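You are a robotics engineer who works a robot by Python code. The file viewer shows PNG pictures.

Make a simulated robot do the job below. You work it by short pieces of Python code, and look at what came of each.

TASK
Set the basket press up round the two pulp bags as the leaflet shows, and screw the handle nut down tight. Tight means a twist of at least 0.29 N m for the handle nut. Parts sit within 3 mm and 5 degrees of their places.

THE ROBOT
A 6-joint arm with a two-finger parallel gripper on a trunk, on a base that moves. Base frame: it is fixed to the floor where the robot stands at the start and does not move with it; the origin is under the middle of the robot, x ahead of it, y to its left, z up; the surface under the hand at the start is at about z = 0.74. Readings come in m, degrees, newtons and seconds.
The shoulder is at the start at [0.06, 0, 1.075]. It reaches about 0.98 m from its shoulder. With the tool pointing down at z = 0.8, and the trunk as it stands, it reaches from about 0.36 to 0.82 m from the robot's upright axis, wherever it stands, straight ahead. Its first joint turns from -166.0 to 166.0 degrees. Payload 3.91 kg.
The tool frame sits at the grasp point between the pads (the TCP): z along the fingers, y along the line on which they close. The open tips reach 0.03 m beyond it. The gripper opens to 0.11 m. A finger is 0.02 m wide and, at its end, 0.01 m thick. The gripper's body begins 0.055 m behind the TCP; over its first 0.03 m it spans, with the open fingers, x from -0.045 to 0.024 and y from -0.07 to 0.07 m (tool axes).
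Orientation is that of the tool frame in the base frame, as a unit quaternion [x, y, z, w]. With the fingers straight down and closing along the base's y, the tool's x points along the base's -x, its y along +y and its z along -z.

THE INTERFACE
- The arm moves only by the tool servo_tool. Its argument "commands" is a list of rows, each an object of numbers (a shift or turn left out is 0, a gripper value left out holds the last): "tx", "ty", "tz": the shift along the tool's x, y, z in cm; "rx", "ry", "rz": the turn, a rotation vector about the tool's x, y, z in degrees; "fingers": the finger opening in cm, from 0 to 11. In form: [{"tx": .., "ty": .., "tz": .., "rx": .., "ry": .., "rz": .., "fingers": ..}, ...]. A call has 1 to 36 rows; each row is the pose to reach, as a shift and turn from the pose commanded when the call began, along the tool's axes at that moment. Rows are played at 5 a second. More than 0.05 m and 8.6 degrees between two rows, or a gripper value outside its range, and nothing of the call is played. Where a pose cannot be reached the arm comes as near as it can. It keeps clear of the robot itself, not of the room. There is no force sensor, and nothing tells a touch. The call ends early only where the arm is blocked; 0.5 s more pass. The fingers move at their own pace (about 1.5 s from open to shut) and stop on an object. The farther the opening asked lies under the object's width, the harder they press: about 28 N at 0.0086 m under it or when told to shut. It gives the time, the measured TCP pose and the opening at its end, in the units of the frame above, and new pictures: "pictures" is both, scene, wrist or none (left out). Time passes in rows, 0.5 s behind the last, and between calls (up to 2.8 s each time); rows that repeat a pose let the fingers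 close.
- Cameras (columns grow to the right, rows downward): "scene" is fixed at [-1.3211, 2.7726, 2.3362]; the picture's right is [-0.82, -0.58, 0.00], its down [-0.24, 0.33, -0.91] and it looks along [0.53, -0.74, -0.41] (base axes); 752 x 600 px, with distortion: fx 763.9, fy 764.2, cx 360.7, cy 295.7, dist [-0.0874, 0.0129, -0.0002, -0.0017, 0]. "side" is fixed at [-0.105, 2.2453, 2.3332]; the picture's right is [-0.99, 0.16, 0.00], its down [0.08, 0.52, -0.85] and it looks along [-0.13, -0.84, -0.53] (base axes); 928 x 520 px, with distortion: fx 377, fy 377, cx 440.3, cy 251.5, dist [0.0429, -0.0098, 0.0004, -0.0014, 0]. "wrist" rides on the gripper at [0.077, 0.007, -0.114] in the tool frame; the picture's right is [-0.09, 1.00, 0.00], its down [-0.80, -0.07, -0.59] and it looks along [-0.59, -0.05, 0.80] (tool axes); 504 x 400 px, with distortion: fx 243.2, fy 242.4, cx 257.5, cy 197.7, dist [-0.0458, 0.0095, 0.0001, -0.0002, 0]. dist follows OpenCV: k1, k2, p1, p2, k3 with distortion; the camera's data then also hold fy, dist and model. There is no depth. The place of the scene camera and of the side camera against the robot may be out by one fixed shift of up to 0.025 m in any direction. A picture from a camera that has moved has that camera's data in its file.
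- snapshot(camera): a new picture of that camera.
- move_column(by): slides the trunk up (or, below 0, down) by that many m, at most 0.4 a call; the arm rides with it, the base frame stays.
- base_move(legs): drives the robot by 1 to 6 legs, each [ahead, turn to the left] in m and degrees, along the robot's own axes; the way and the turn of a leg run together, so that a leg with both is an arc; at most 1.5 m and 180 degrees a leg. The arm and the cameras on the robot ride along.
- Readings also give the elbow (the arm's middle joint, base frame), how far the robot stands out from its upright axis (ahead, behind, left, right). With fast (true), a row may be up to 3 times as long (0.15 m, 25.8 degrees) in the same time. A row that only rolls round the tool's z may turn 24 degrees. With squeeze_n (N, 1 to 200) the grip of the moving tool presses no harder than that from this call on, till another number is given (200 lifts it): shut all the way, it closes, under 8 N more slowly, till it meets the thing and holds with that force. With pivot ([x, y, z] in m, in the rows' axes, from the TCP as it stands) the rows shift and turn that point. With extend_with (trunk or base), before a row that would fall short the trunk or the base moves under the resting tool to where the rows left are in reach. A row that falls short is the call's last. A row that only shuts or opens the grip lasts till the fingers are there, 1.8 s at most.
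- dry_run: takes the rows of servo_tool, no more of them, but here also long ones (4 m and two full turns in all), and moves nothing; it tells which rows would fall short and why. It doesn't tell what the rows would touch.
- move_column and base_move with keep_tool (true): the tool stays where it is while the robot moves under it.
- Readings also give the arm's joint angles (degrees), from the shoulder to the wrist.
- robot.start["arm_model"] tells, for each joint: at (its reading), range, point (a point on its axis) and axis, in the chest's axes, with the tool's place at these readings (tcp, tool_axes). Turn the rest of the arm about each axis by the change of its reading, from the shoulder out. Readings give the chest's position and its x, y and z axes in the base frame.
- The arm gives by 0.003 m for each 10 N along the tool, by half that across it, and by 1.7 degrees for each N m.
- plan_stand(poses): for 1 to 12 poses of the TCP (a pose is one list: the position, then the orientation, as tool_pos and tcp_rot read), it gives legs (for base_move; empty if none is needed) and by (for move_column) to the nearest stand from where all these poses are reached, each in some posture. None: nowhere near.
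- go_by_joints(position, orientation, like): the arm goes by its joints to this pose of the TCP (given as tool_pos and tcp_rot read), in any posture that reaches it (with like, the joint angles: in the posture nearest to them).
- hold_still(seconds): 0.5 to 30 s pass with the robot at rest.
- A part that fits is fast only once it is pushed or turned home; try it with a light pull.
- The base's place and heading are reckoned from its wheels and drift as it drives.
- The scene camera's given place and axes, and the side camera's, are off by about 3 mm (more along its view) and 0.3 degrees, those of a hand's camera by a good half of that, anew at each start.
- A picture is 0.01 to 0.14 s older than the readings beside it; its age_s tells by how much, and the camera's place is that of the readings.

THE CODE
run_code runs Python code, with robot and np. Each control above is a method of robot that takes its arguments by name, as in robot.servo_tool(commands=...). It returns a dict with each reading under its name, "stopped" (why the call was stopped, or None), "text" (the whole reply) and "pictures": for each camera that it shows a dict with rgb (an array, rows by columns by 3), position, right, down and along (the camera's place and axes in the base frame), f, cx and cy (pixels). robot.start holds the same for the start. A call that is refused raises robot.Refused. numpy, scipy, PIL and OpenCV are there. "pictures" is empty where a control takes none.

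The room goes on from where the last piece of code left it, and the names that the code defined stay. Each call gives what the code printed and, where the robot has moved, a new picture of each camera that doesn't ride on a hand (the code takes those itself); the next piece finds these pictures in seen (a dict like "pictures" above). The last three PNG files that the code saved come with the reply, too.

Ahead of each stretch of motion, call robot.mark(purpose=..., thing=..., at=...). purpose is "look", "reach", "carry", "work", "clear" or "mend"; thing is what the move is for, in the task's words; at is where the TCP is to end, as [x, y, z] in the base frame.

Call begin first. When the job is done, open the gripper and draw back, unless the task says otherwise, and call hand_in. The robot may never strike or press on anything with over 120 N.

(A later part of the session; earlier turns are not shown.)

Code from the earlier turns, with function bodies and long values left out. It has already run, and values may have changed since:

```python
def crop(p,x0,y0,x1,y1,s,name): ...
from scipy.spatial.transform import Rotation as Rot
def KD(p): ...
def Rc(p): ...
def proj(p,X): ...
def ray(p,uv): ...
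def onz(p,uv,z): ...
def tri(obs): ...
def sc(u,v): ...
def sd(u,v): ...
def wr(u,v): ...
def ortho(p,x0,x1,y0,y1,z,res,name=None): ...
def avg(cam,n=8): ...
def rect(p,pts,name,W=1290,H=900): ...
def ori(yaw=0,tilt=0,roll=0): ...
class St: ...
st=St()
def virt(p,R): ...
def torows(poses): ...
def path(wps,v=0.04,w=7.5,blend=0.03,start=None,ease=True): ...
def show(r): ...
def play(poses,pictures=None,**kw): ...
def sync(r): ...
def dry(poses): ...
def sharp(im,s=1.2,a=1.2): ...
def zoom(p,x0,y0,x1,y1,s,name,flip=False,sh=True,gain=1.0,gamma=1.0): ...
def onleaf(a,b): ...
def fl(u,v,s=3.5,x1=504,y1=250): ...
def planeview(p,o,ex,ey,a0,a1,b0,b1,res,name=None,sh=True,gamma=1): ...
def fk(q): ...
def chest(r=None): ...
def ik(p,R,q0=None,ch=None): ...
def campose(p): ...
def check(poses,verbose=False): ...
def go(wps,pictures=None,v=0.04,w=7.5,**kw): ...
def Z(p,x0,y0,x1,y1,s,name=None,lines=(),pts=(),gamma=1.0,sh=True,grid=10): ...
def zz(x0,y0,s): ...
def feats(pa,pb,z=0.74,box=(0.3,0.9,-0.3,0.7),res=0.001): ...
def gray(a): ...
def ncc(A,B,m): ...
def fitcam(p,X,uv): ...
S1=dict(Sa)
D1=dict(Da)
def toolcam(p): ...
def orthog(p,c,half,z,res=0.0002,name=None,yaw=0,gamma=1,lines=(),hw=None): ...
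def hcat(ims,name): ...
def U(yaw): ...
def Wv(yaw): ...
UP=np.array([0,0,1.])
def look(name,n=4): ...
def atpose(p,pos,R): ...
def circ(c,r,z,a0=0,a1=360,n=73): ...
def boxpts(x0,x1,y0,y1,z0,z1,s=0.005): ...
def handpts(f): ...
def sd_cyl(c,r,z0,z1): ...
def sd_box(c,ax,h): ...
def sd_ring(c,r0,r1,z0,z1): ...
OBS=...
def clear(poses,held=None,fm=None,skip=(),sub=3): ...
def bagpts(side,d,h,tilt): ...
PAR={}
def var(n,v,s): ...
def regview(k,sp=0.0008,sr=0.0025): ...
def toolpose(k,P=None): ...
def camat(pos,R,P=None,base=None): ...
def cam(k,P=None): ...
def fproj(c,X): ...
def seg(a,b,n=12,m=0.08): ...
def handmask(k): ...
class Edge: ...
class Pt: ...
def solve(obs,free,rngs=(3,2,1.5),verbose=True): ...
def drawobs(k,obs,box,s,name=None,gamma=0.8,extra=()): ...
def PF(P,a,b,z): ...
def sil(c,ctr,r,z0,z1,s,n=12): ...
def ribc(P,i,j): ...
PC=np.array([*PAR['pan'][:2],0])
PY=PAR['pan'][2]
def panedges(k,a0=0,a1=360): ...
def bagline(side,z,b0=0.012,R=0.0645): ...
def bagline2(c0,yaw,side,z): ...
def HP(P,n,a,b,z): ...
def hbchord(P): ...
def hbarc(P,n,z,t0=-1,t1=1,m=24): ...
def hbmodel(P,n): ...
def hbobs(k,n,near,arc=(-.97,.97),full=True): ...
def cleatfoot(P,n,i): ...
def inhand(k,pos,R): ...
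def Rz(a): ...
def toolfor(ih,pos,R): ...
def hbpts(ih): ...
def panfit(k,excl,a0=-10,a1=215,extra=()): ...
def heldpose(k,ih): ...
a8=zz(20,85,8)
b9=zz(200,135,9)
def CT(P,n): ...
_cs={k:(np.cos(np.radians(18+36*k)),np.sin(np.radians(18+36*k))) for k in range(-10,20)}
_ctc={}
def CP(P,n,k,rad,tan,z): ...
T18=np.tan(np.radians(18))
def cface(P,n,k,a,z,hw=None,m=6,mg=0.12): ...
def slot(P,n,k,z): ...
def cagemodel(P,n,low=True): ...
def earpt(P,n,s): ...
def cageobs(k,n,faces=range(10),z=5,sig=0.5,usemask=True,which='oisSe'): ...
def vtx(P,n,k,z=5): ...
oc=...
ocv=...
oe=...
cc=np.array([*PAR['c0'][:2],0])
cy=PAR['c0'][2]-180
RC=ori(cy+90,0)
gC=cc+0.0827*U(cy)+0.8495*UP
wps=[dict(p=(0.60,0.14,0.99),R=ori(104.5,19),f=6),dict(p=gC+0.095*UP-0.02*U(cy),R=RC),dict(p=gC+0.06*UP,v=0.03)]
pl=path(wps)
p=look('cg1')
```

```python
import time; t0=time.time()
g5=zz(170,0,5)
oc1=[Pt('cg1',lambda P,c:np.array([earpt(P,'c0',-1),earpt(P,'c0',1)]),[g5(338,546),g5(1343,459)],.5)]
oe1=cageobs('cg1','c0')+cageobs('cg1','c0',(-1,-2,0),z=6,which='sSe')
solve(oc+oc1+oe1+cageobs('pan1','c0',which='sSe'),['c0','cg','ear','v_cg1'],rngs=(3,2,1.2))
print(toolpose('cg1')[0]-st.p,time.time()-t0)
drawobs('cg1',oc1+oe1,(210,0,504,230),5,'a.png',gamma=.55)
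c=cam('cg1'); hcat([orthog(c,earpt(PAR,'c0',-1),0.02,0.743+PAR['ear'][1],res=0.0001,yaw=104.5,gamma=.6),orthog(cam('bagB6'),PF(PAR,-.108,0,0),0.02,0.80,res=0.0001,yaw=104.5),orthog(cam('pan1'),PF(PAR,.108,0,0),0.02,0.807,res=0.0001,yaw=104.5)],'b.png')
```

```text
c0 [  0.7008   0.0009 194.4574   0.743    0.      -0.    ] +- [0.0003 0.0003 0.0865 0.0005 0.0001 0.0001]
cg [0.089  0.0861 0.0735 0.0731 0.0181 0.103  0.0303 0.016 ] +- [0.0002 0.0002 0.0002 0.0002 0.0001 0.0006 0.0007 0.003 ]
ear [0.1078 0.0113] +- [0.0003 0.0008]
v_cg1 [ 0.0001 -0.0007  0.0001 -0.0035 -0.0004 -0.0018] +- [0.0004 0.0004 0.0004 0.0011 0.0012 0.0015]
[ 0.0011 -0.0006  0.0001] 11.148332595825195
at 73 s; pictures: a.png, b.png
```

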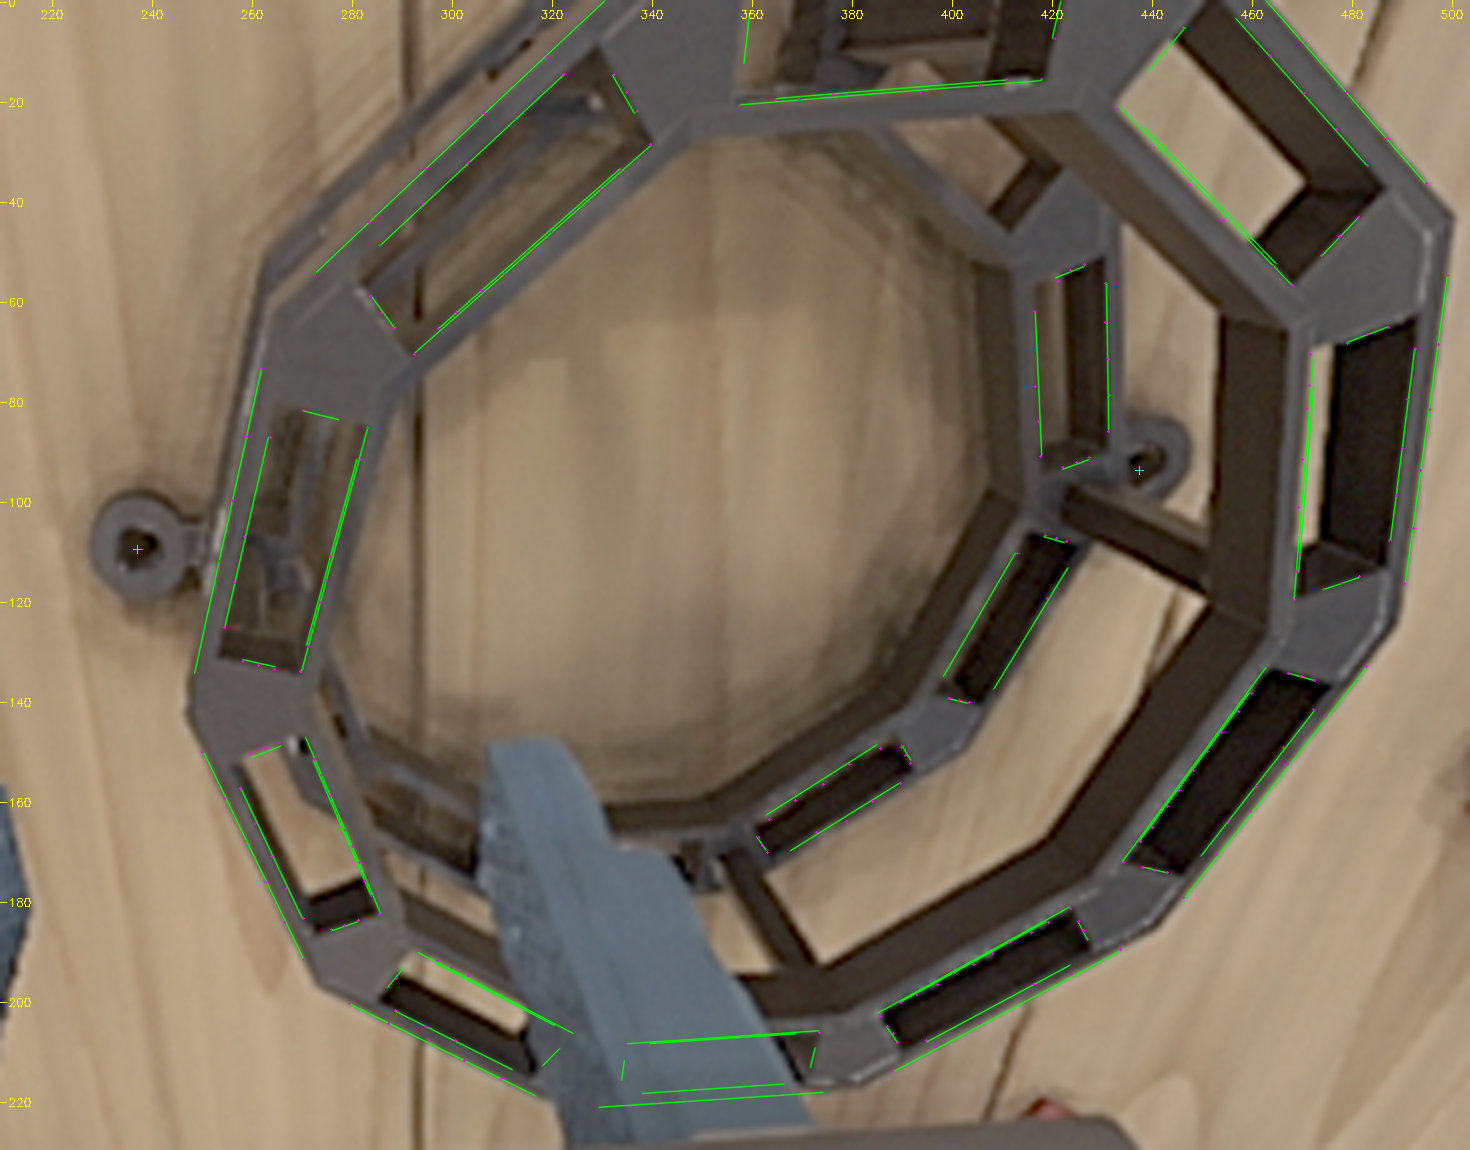

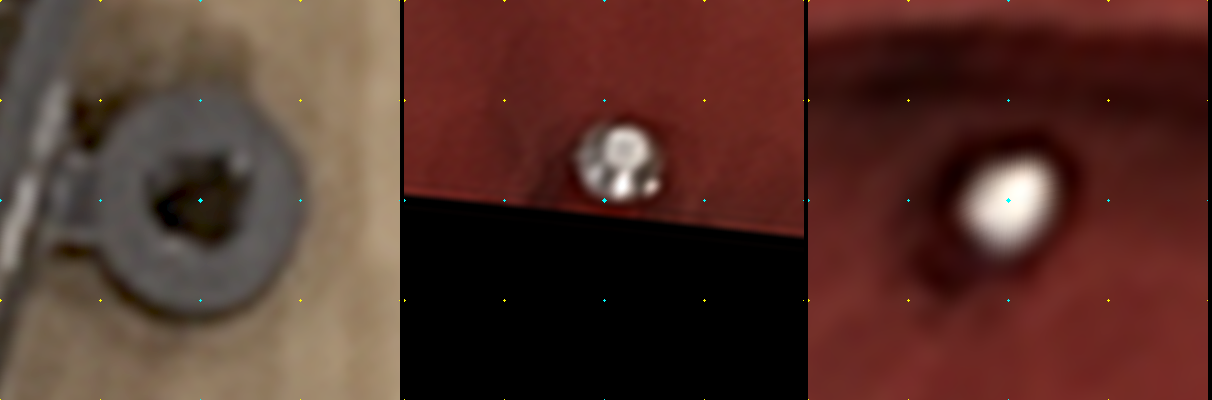

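```python
v=PAR['cg'].copy(); v[3]=0.0707; var('cg',v,[.0003,.0003,.0003,.0003,.0003,.001,.001,.003])
cc=np.array([*PAR['c0'][:2],0]); cy=PAR['c0'][2]-180
RC=ori(cy+90,0); gC=cc+0.0825*U(cy)+0.849*UP-[0.001,-0.0005,0]
play(path([dict(p=gC+0.02*UP,R=RC,f=4.4,v=0.025),dict(p=gC,f=4.0,v=0.015)])+[(gC,RC,0)])
p=look('cg2'); p['open']=st.last['opening']; regview('cg2')
robot.mark(purpose='carry',thing='hoop cage',at=PF(PAR,-0.0825,0,0.891).tolist())
play(path([dict(p=gC+0.04*UP,v=0.014)])+[(gC+0.04*UP,RC,0)])
p=look('cg3'); p['open']=st.last['opening']; regview('cg3')
P=dict(PAR); P['o']=PAR['c0']+[0,0,0,0.04,0,0]
Z(cam('cg2'),200,0,504,240,4,'a.png',gamma=.55,lines=cagemodel(PAR,'c0',False),pts=[earpt(PAR,'c0',1),earpt(PAR,'c0',-1)])
Z(cam('cg3'),200,0,504,240,4,'b.png',gamma=.55,lines=cagemodel(P,'o',False),pts=[earpt(P,'o',1),earpt(P,'o',-1)]);
```

```text
t 74.8 pos [0.7818, 0.0214, 0.8485] err mm [ 2.1 -0.6 -0.5] deg [ 0.25 -0.05  0.24] open 0.0234 j [-2.1, 46.3, 0.0, 96.0, 0.3, 37.7, -103.0] stopped None
cg2 cam-cmd mm [ 1.8  1.4 -0.1] deg [0.01 0.05 0.3 ]
t 76.0 pos [0.7792, 0.0218, 0.8862] err mm [-0.5 -0.2 -2.8] deg [ 0.53 -0.99  0.08] open 0.0258 j [-2.0, 42.0, 0.0, 97.1, 0.6, 40.0, -102.8] stopped None
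cg3 cam-cmd mm [ 1.  -0.4 -3.7] deg [ 0.3  -0.92  0.  ]
at 76 s; pictures: scene, side, a.png, b.png
```

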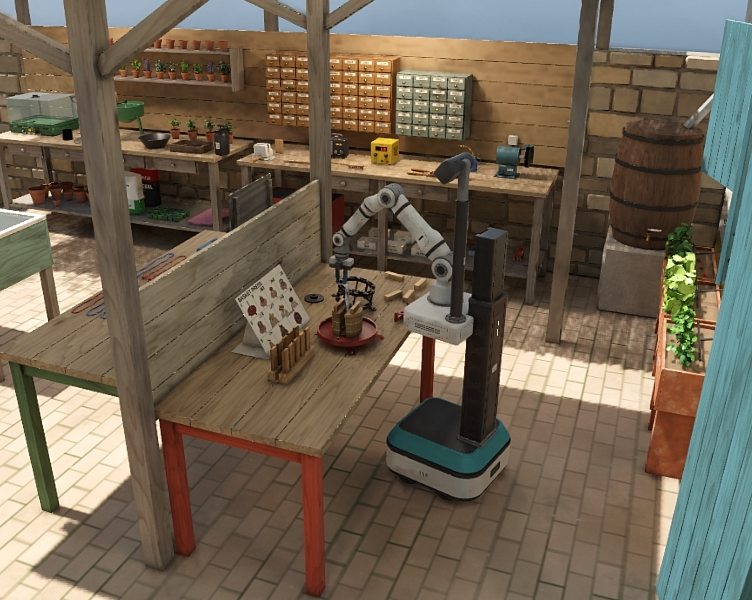

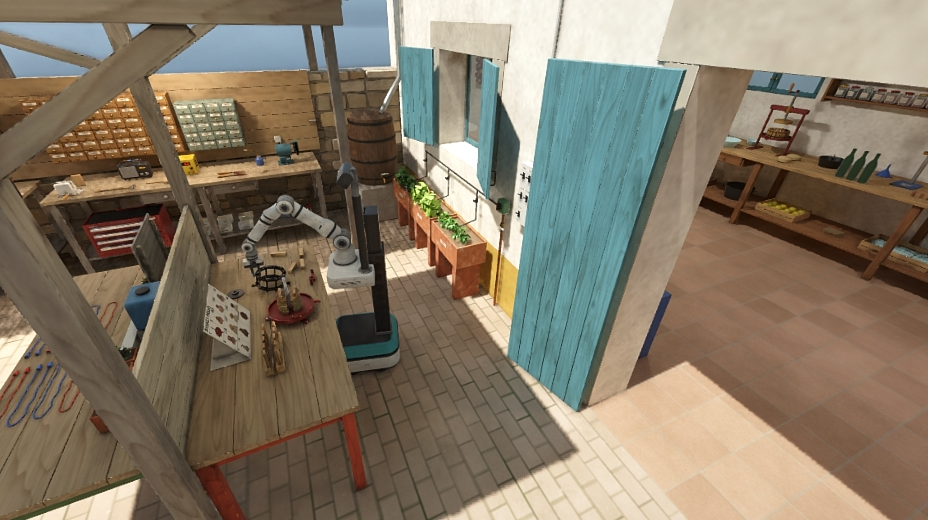

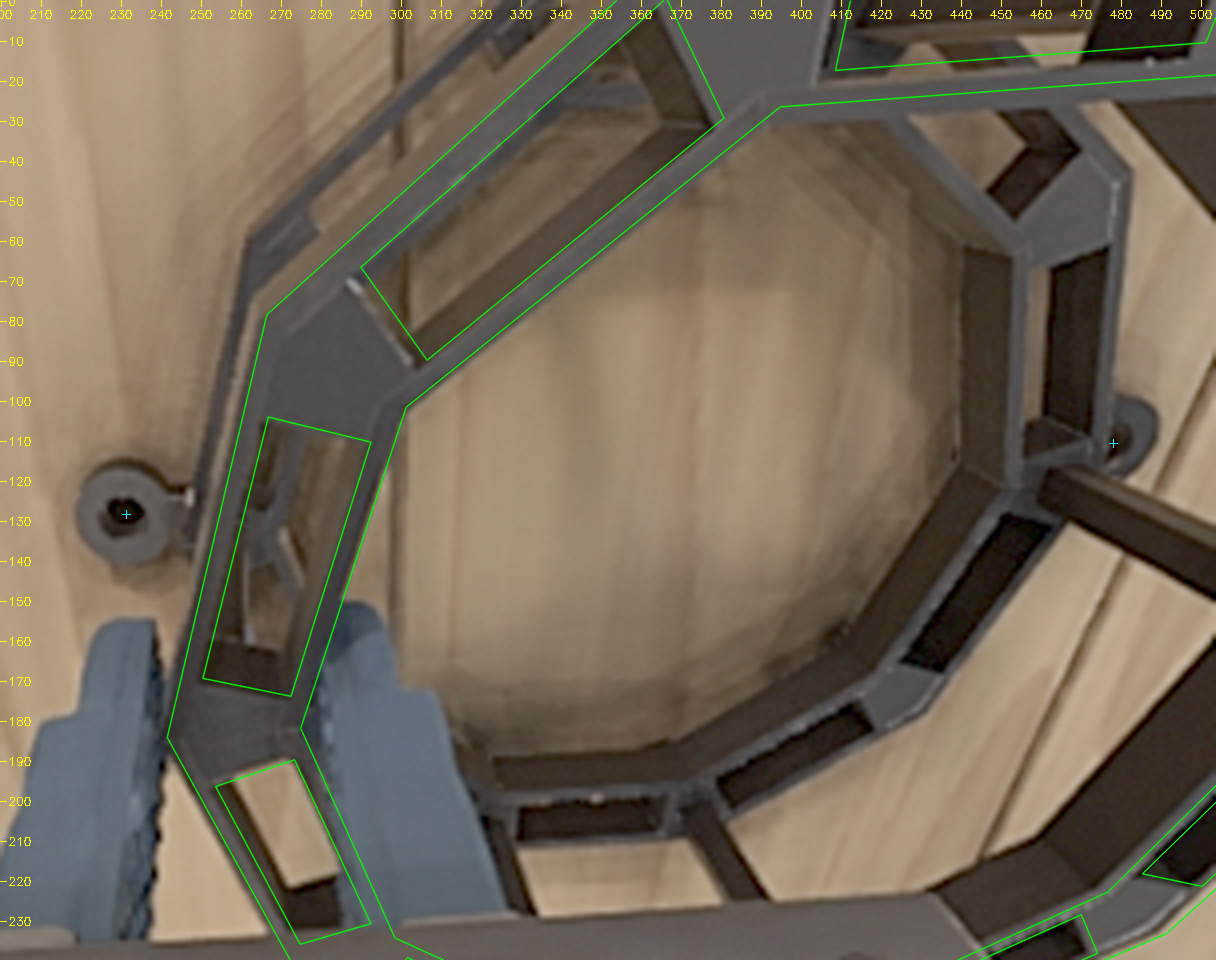

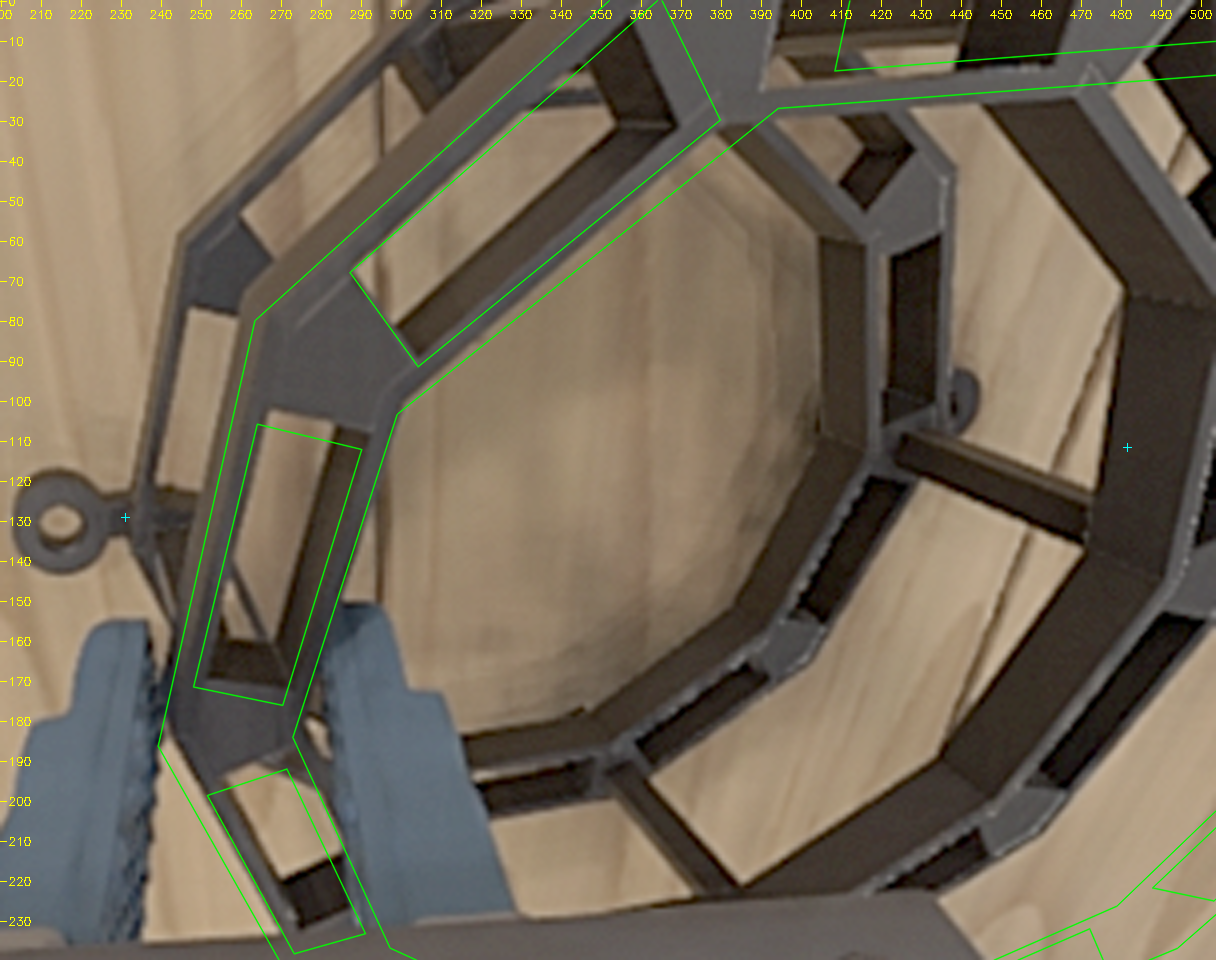

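```python
print(st.last['text'])
g4=zz(200,0,4)
var('c3',[0.70,0.001,194.5,0.76,2.5,-10],[.02,.02,4,.03,10,10])
o3=[Pt('cg3',lambda P,c:np.array([earpt(P,'c3',-1),earpt(P,'c3',1)]+[vtx(P,'c3',4),vtx(P,'c3',5),CP(P,'c3',4,P['cg'][1],-P['cg'][4],P['cg'][5]),CP(P,'c3',3,P['cg'][2],-P['cg'][4],P['cg'][5]),CP(P,'c3',0,P['cg'][1],P['cg'][4],P['cg'][6])]),[g4(60,523),g4(955,405),g4(255,300),g4(175,725),g4(268,408),g4(675,126),g4(940,234)],1.)]
solve(o3,['c3'],rngs=(0,),verbose=2)
e3=cageobs('cg3','c3',(2,3,4,5),which='sSe')+cageobs('cg3','c3',(-1,-2,-3,0),z=6,which='sSe')
solve(e3+o3,['c3'],rngs=(3,2,1.5))
print('ears z',earpt(PAR,'c3',1)[2]-0.0113,earpt(PAR,'c3',-1)[2]-0.0113)
def post(P,n,k,r0,r1,hw):
    o,M=CT(P,n); d=U(36*k);w=Wv(36*k)
    return [np.array([o+M@(r*d+s*hw*w+z*UP) for z in(0.0303,0.087)]) for r in(r0,r1) for s in(1,-1)]
drawobs('cg3',e3,(200,0,504,240),4,'b.png',gamma=.55,extra=[(l,(255,0,0)) for k in(0,5,-2) for l in post(PAR,'c3',k,0.083,0.089,0.004)])
Z(cam('hb2a'),185,175,325,240,12,'a.png',gamma=.55,lines=[l for k in(0,5,2,3) for l in post(PAR,'c0',k,0.083,0.089,0.004)])
Z(cam('cg2'),380,80,504,240,7,'c.png',gamma=.45,lines=[l for k in(0,-2) for l in post(PAR,'c0',k,0.083,0.089,0.004)]);
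```

```text
time_s: 76.0
tool_pos: [0.7792, 0.0218, 0.8862]
tcp_rot: [0.791, -0.612, 0.004, -0.009]
opening: 0.0258
joint angles: [-2.0, 42.0, 0.0, 97.1, 0.6, 40.0, -102.8]
elbow: [0.5032, 0.0127, 1.3471]
joints allow a turn about the tool's z of: [270.0, -70.0]
trunk travel left (down, up): [-0.5, 0.11]
robot x, y, heading: [0.1472, 0.002, -0.2]
stands out: [0.69, 0.26, 0.263, 0.263]
chest position: [0.1504, 0.001, 1.075]
chest axes: [[1.0, 0.0012, -0.0009], [-0.0012, 1.0, 0.0], [0.0009, 0.0, 1.0]]
c3 [  0.7177   0.0063 193.9933   0.7634   2.5371  -9.622 ] +- [0.0007 0.0006 0.2644 0.0009 0.4052 0.314 ]
   cg3  14 mean 0.04 rms 1.64
c3 [  0.7182   0.007  194.0493   0.7656   2.8083  -9.9133] +- [0.0001 0.0001 0.0543 0.0002 0.0804 0.0587]
ears z 0.7461181897911248 0.7846533908475486
at 76 s; pictures: b.png, a.png, c.png
```

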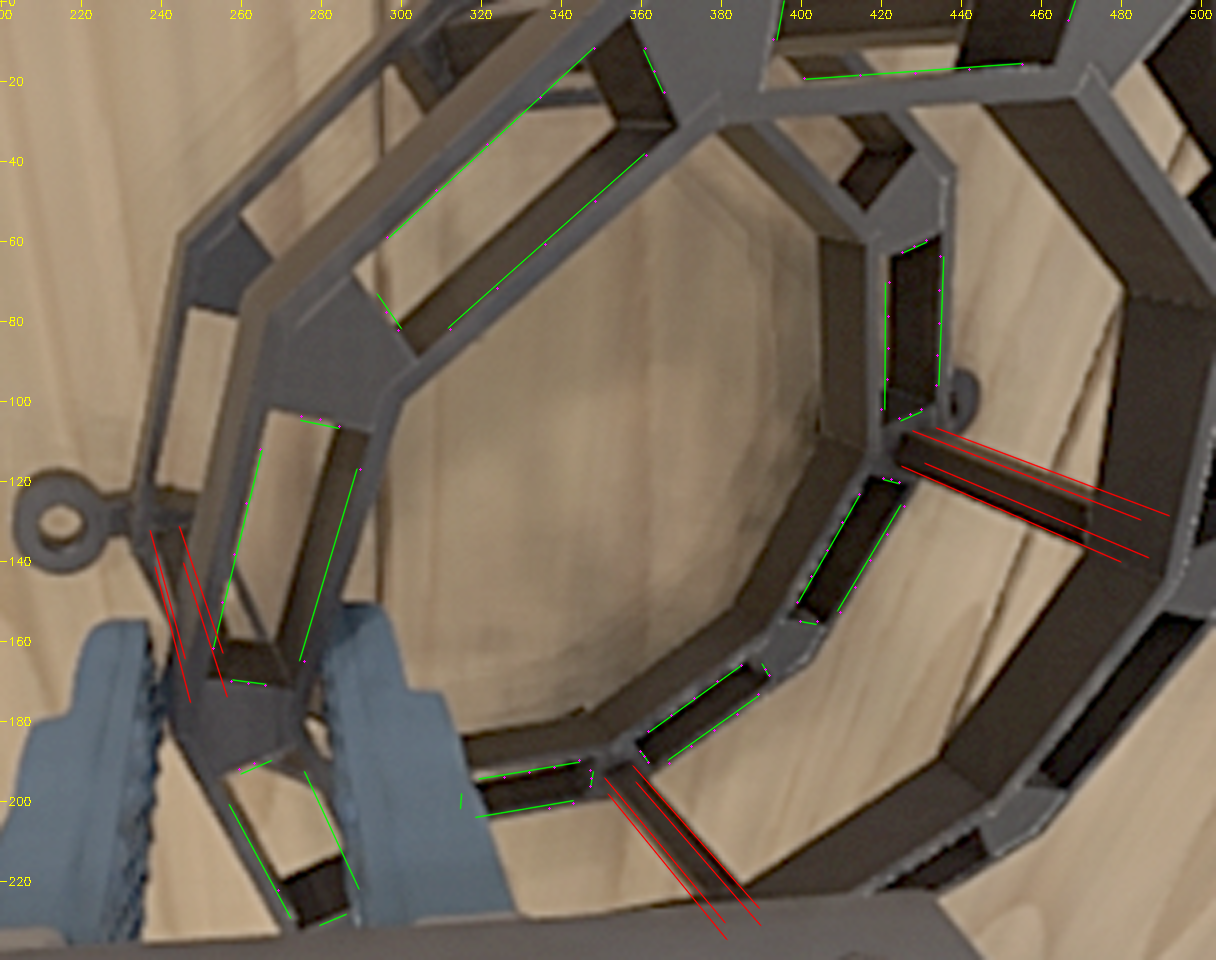

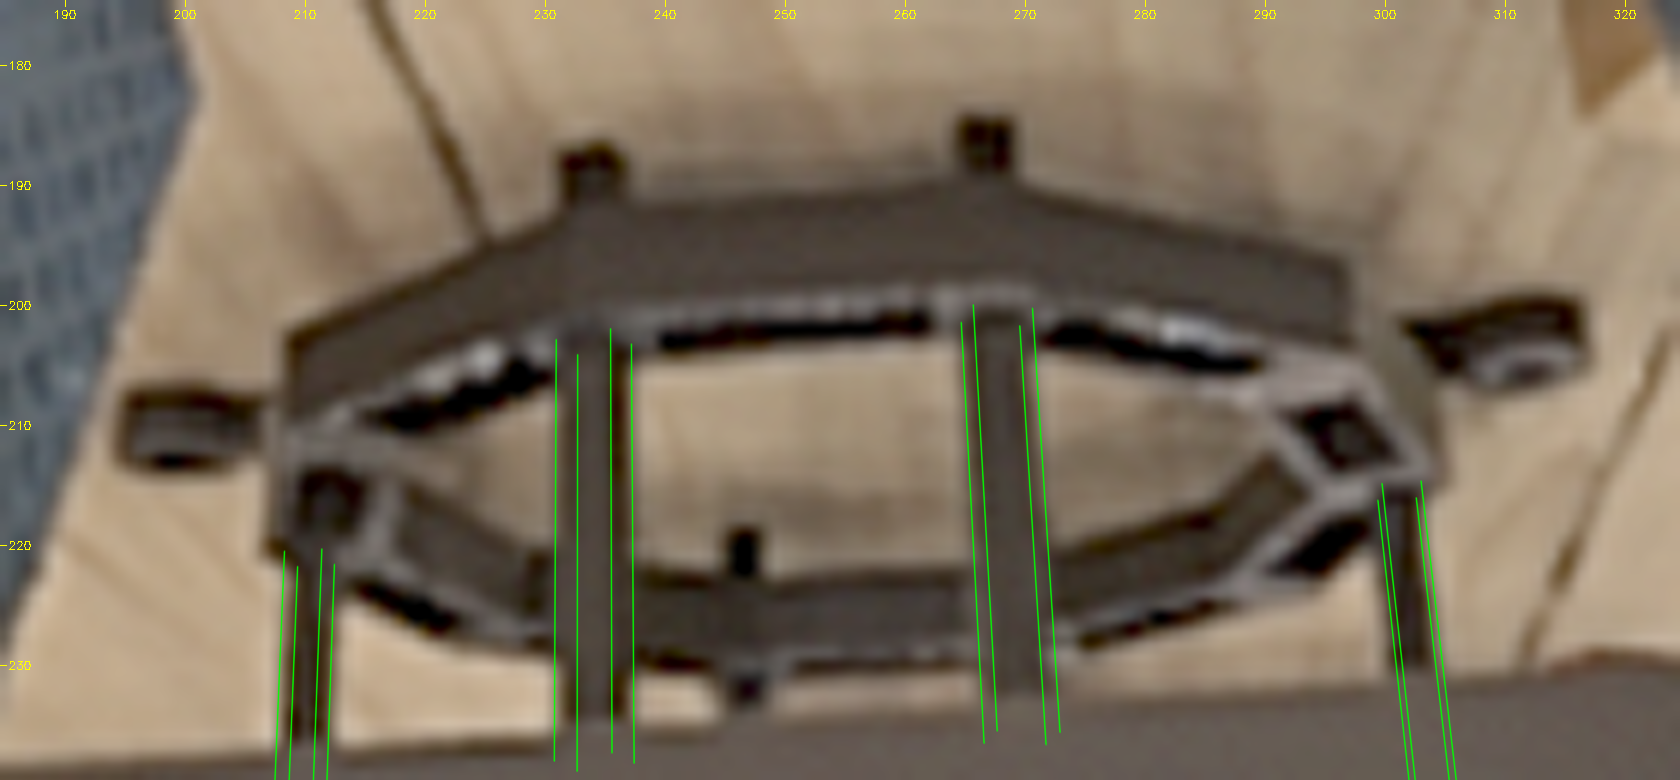

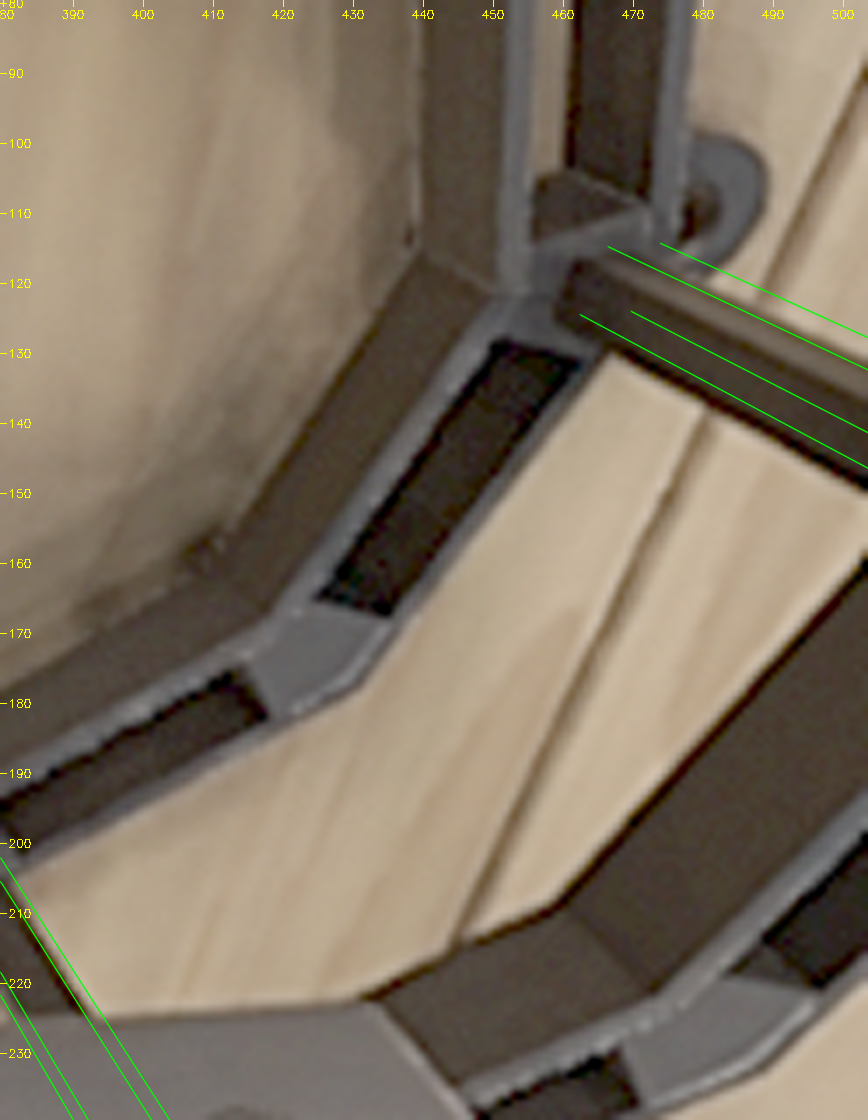

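```python
Sn,_=avg('scene',6); Dn,_=avg('side',6)
Sn['position']=S1['position']; Dn['position']=D1['position']
p0,Rt=toolpose('cg3')
def tb(x0,x1,y0,y1,z0,z1,p0=p0,Rt=Rt):
    L=[]
    for z in(z0,z1): L.append(Rt.apply([[x0,y0,z],[x1,y0,z],[x1,y1,z],[x0,y1,z],[x0,y0,z]])+p0)
    return L
L=tb(-.045,.024,-.07,.07,-.055,-.085)[:1]+[(l,(255,0,0)) for l in tb(-.009,.009,-.022,.022,.024,-.055)]
hcat([Z(Sn,320,235,370,295,13,gamma=.7),Z(Sn,320,235,370,295,13,gamma=.7,lines=L)],'a.png')
hcat([Z(Dn,232,235,277,285,16,gamma=.7),Z(Dn,232,235,277,285,16,gamma=.7,lines=L)],'b.png')
```

```text
at 76 s; pictures: a.png, b.png
```

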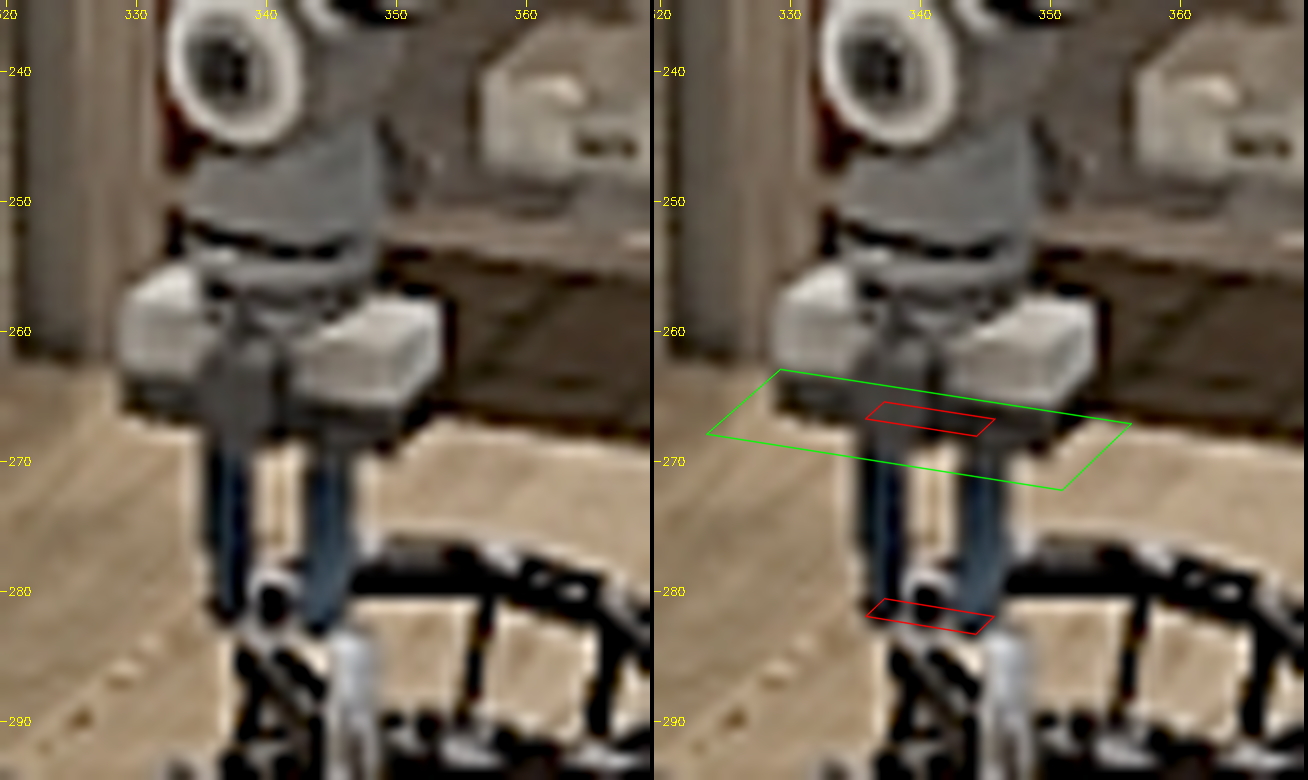

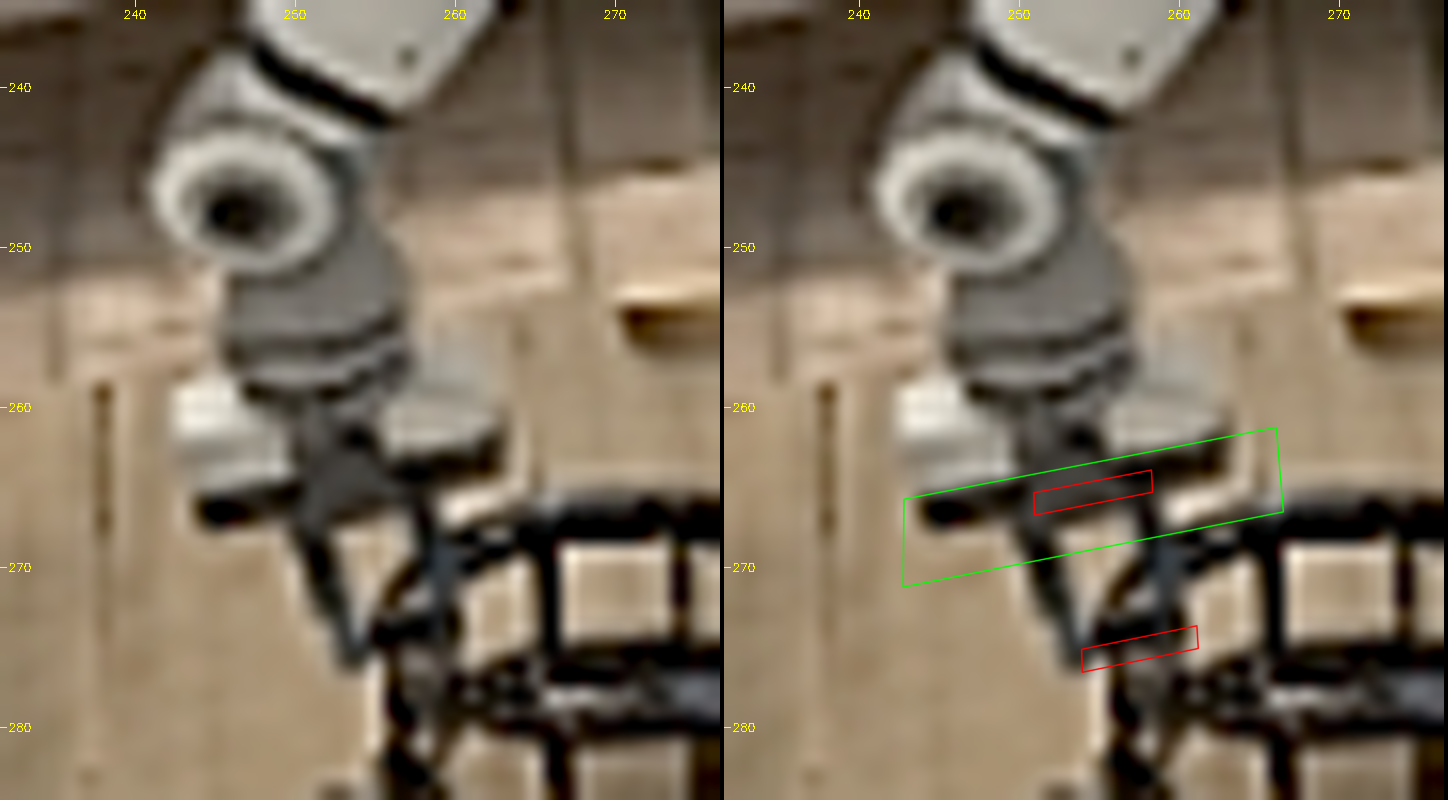

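```python
robot.mark(purpose='mend',thing='hoop cage',at=gC.tolist())
pl=path([dict(p=gC+0.008*UP,v=0.014),dict(p=gC,v=0.006)])+[(gC,RC,0),(gC,RC,4.4)]
play(pl)
p=look('cg4'); p['open']=st.last['opening']; regview('cg4')
var('c4',PAR['c0'],[.005,.005,3,.0007,1e-3,1e-3])
e4=cageobs('cg4','c4',(2,3,4,5),which='sSe')+cageobs('cg4','c4',(-1,-2,-3,0),z=6,which='sSe')
Z(cam('cg4'),200,0,504,240,4,'a.png',gamma=.55,lines=cagemodel(PAR,'c0',False),pts=[earpt(PAR,'c0',1),earpt(PAR,'c0',-1)]);
```

```text
t 77.9 pos [0.7796, 0.0212, 0.8491] err mm [-0.1 -0.8  0.1] deg [-0.09  0.07 -0.08] open 0.0445 j [-2.1, 46.3, 0.0, 96.1, 0.0, 37.7, -102.3] stopped None
cg4 cam-cmd mm [ 1.8  0.3 -0.1] deg [-0.25  0.05 -0.14]
at 78 s; pictures: scene, side, a.png
```

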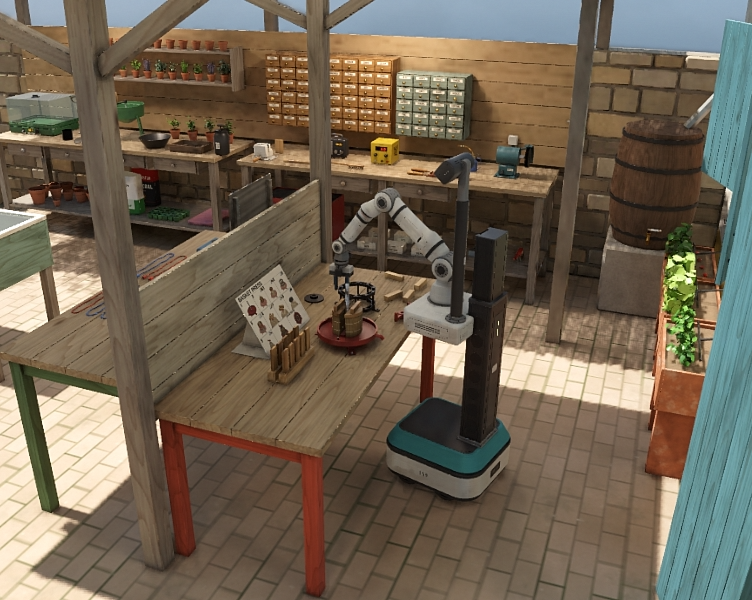

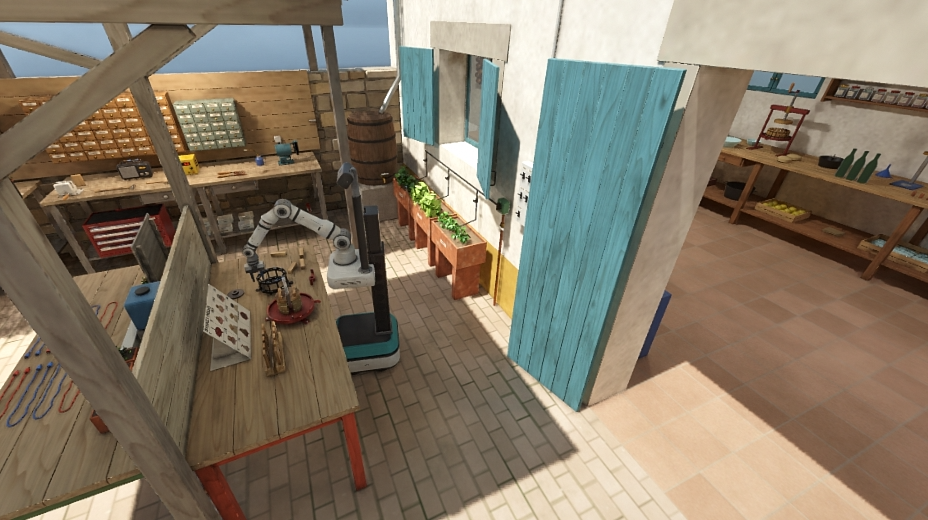

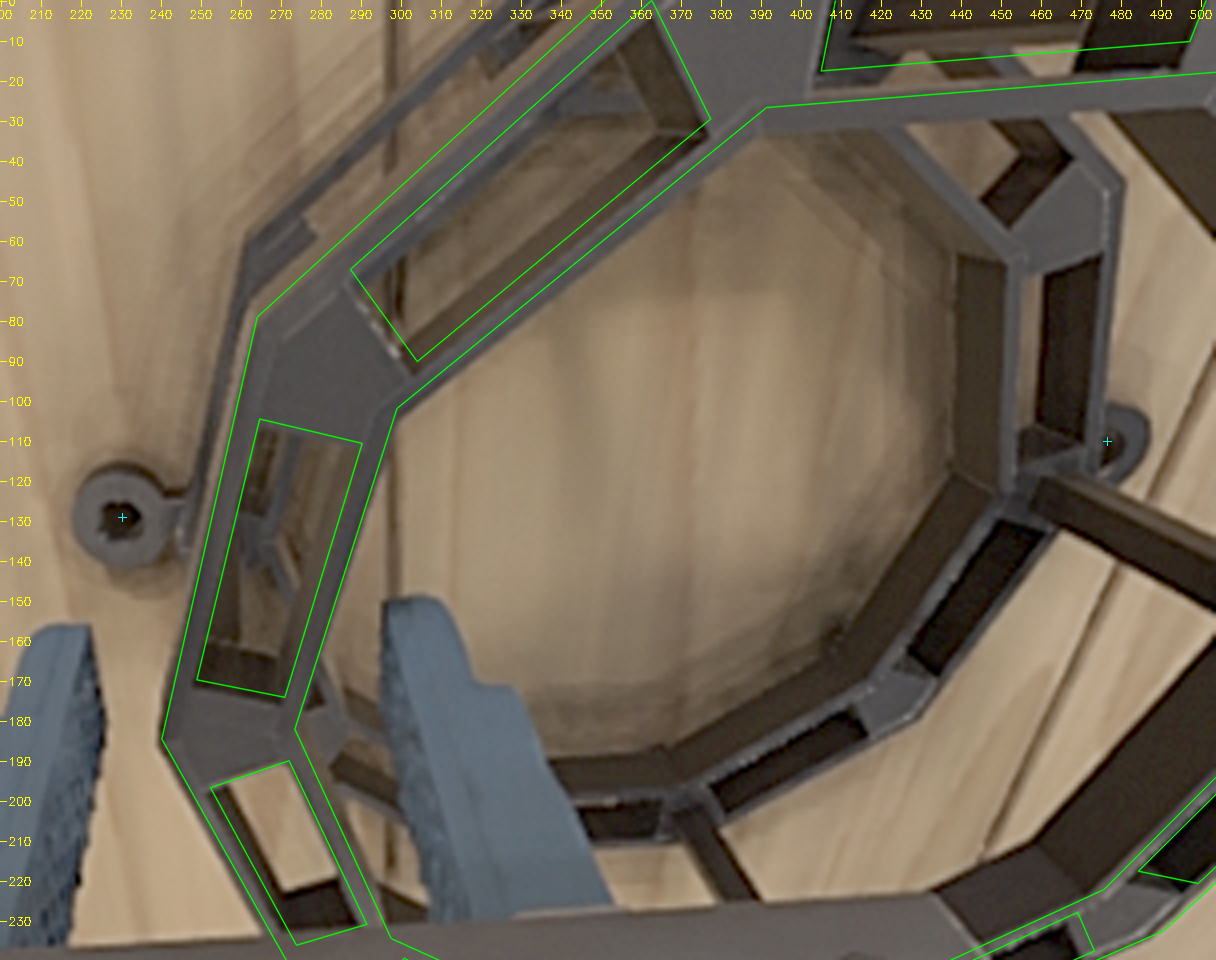

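```python
solve(e4,['c4','v_cg4'],rngs=(4,2.5,1.5))
cc=np.array([*PAR['c4'][:2],0]); cy=PAR['c4'][2]-180; top=PAR['c4'][3]+PAR['cg'][5]
err=toolpose('cg4')[0]-st.p; print(err)
RC=ori(cy+90,0,6); gC=cc+0.0795*U(cy)+(top-0.038)*UP-err
pl=path([dict(p=gC+0.022*UP+0.0022*U(cy),R=ori(cy+90,0,5),f=4.2,v=0.015,w=3),dict(p=gC,R=RC,f=4.0,v=0.012)],ease=False)+[(gC,RC,0)]
play(pl)
p=look('cg5'); p['open']=st.last['opening']; regview('cg5')
robot.mark(purpose='carry',thing='hoop cage',at=PF(PAR,-0.0795,0,0.85).tolist())
RC2=ori(cy+90,0,8.5)
play(path([dict(p=gC+0.006*UP,R=RC2,v=0.003,w=1.2),dict(p=gC+0.035*UP,v=0.012)],ease=False)+[(gC+0.035*UP,RC2,0)]); print(st.last['chest axes'])
p=look('cg6'); p.pop('cmd'); p['open']=st.last['opening']; regview('cg6')
ih5=inhand('cg5',*[(o,Rot.from_matrix(M)) for o,M in[CT(PAR,'c4')]][0])
def cagepar(pos,R):
    yaw=np.degrees(np.arctan2(*R.apply([1,0,0])[1::-1])); z=R.apply([0,0,1]); ax=np.cross(UP,z); rv=np.degrees(ax/np.linalg.norm(ax)*np.arcsin(np.linalg.norm(ax))); return np.r_[pos[:2],yaw,pos[2],rv[:2]]
P=dict(PAR); P['o']=cagepar(*heldpose('cg6',ih5)); print(P['o'])
Z(cam('cg5'),170,0,504,240,4,'a.png',gamma=.55,lines=cagemodel(PAR,'c4'),pts=[earpt(PAR,'c4',1),earpt(PAR,'c4',-1)])
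Z(cam('cg6'),170,0,504,240,4,'b.png',gamma=.55,lines=cagemodel(P,'o'),pts=[earpt(P,'o',1),earpt(P,'o',-1)]);
```

```text
c4 [  0.7009   0.0027 193.924    0.7431   0.      -0.    ] +- [0.0008 0.0008 0.151  0.0005 0.001  0.001 ]
v_cg4 [-0.     -0.     -0.0002 -0.0024  0.0034  0.0001] +- [0.0008 0.0008 0.0005 0.0012 0.0009 0.0025]
[ 0.0006 -0.0002 -0.0002]
t 79.8 pos [0.7771, 0.0217, 0.8062] err mm [-0.4 -0.3 -2.2] deg [ 0.09 -0.52  0.55] open 0.0249 j [-2.6, 52.4, 0.0, 91.6, -1.9, 41.5, -100.2] stopped None
cg5 cam-cmd mm [1.  0.8 1. ] deg [-0.13 -0.42  0.48]
t 82.3 pos [0.7769, 0.0211, 0.8435] err mm [-0.6 -0.9  0.1] deg [ 0.1  -0.32  0.08] open 0.025 j [-2.7, 49.5, 0.0, 90.4, -2.2, 48.1, -99.7] stopped None
[[1.0, 0.0012, -0.0007], [-0.0012, 1.0, -0.0001], [0.0007, 0.0001, 1.0]]
cg6 cam-cmd mm [0.7 1.1 0.7] deg [-0.15 -0.31  0.03]
[   0.698     0.0023 -166.3702    0.7825   -0.6139    2.4238]
at 82 s; pictures: scene, side, a.png, b.png
```

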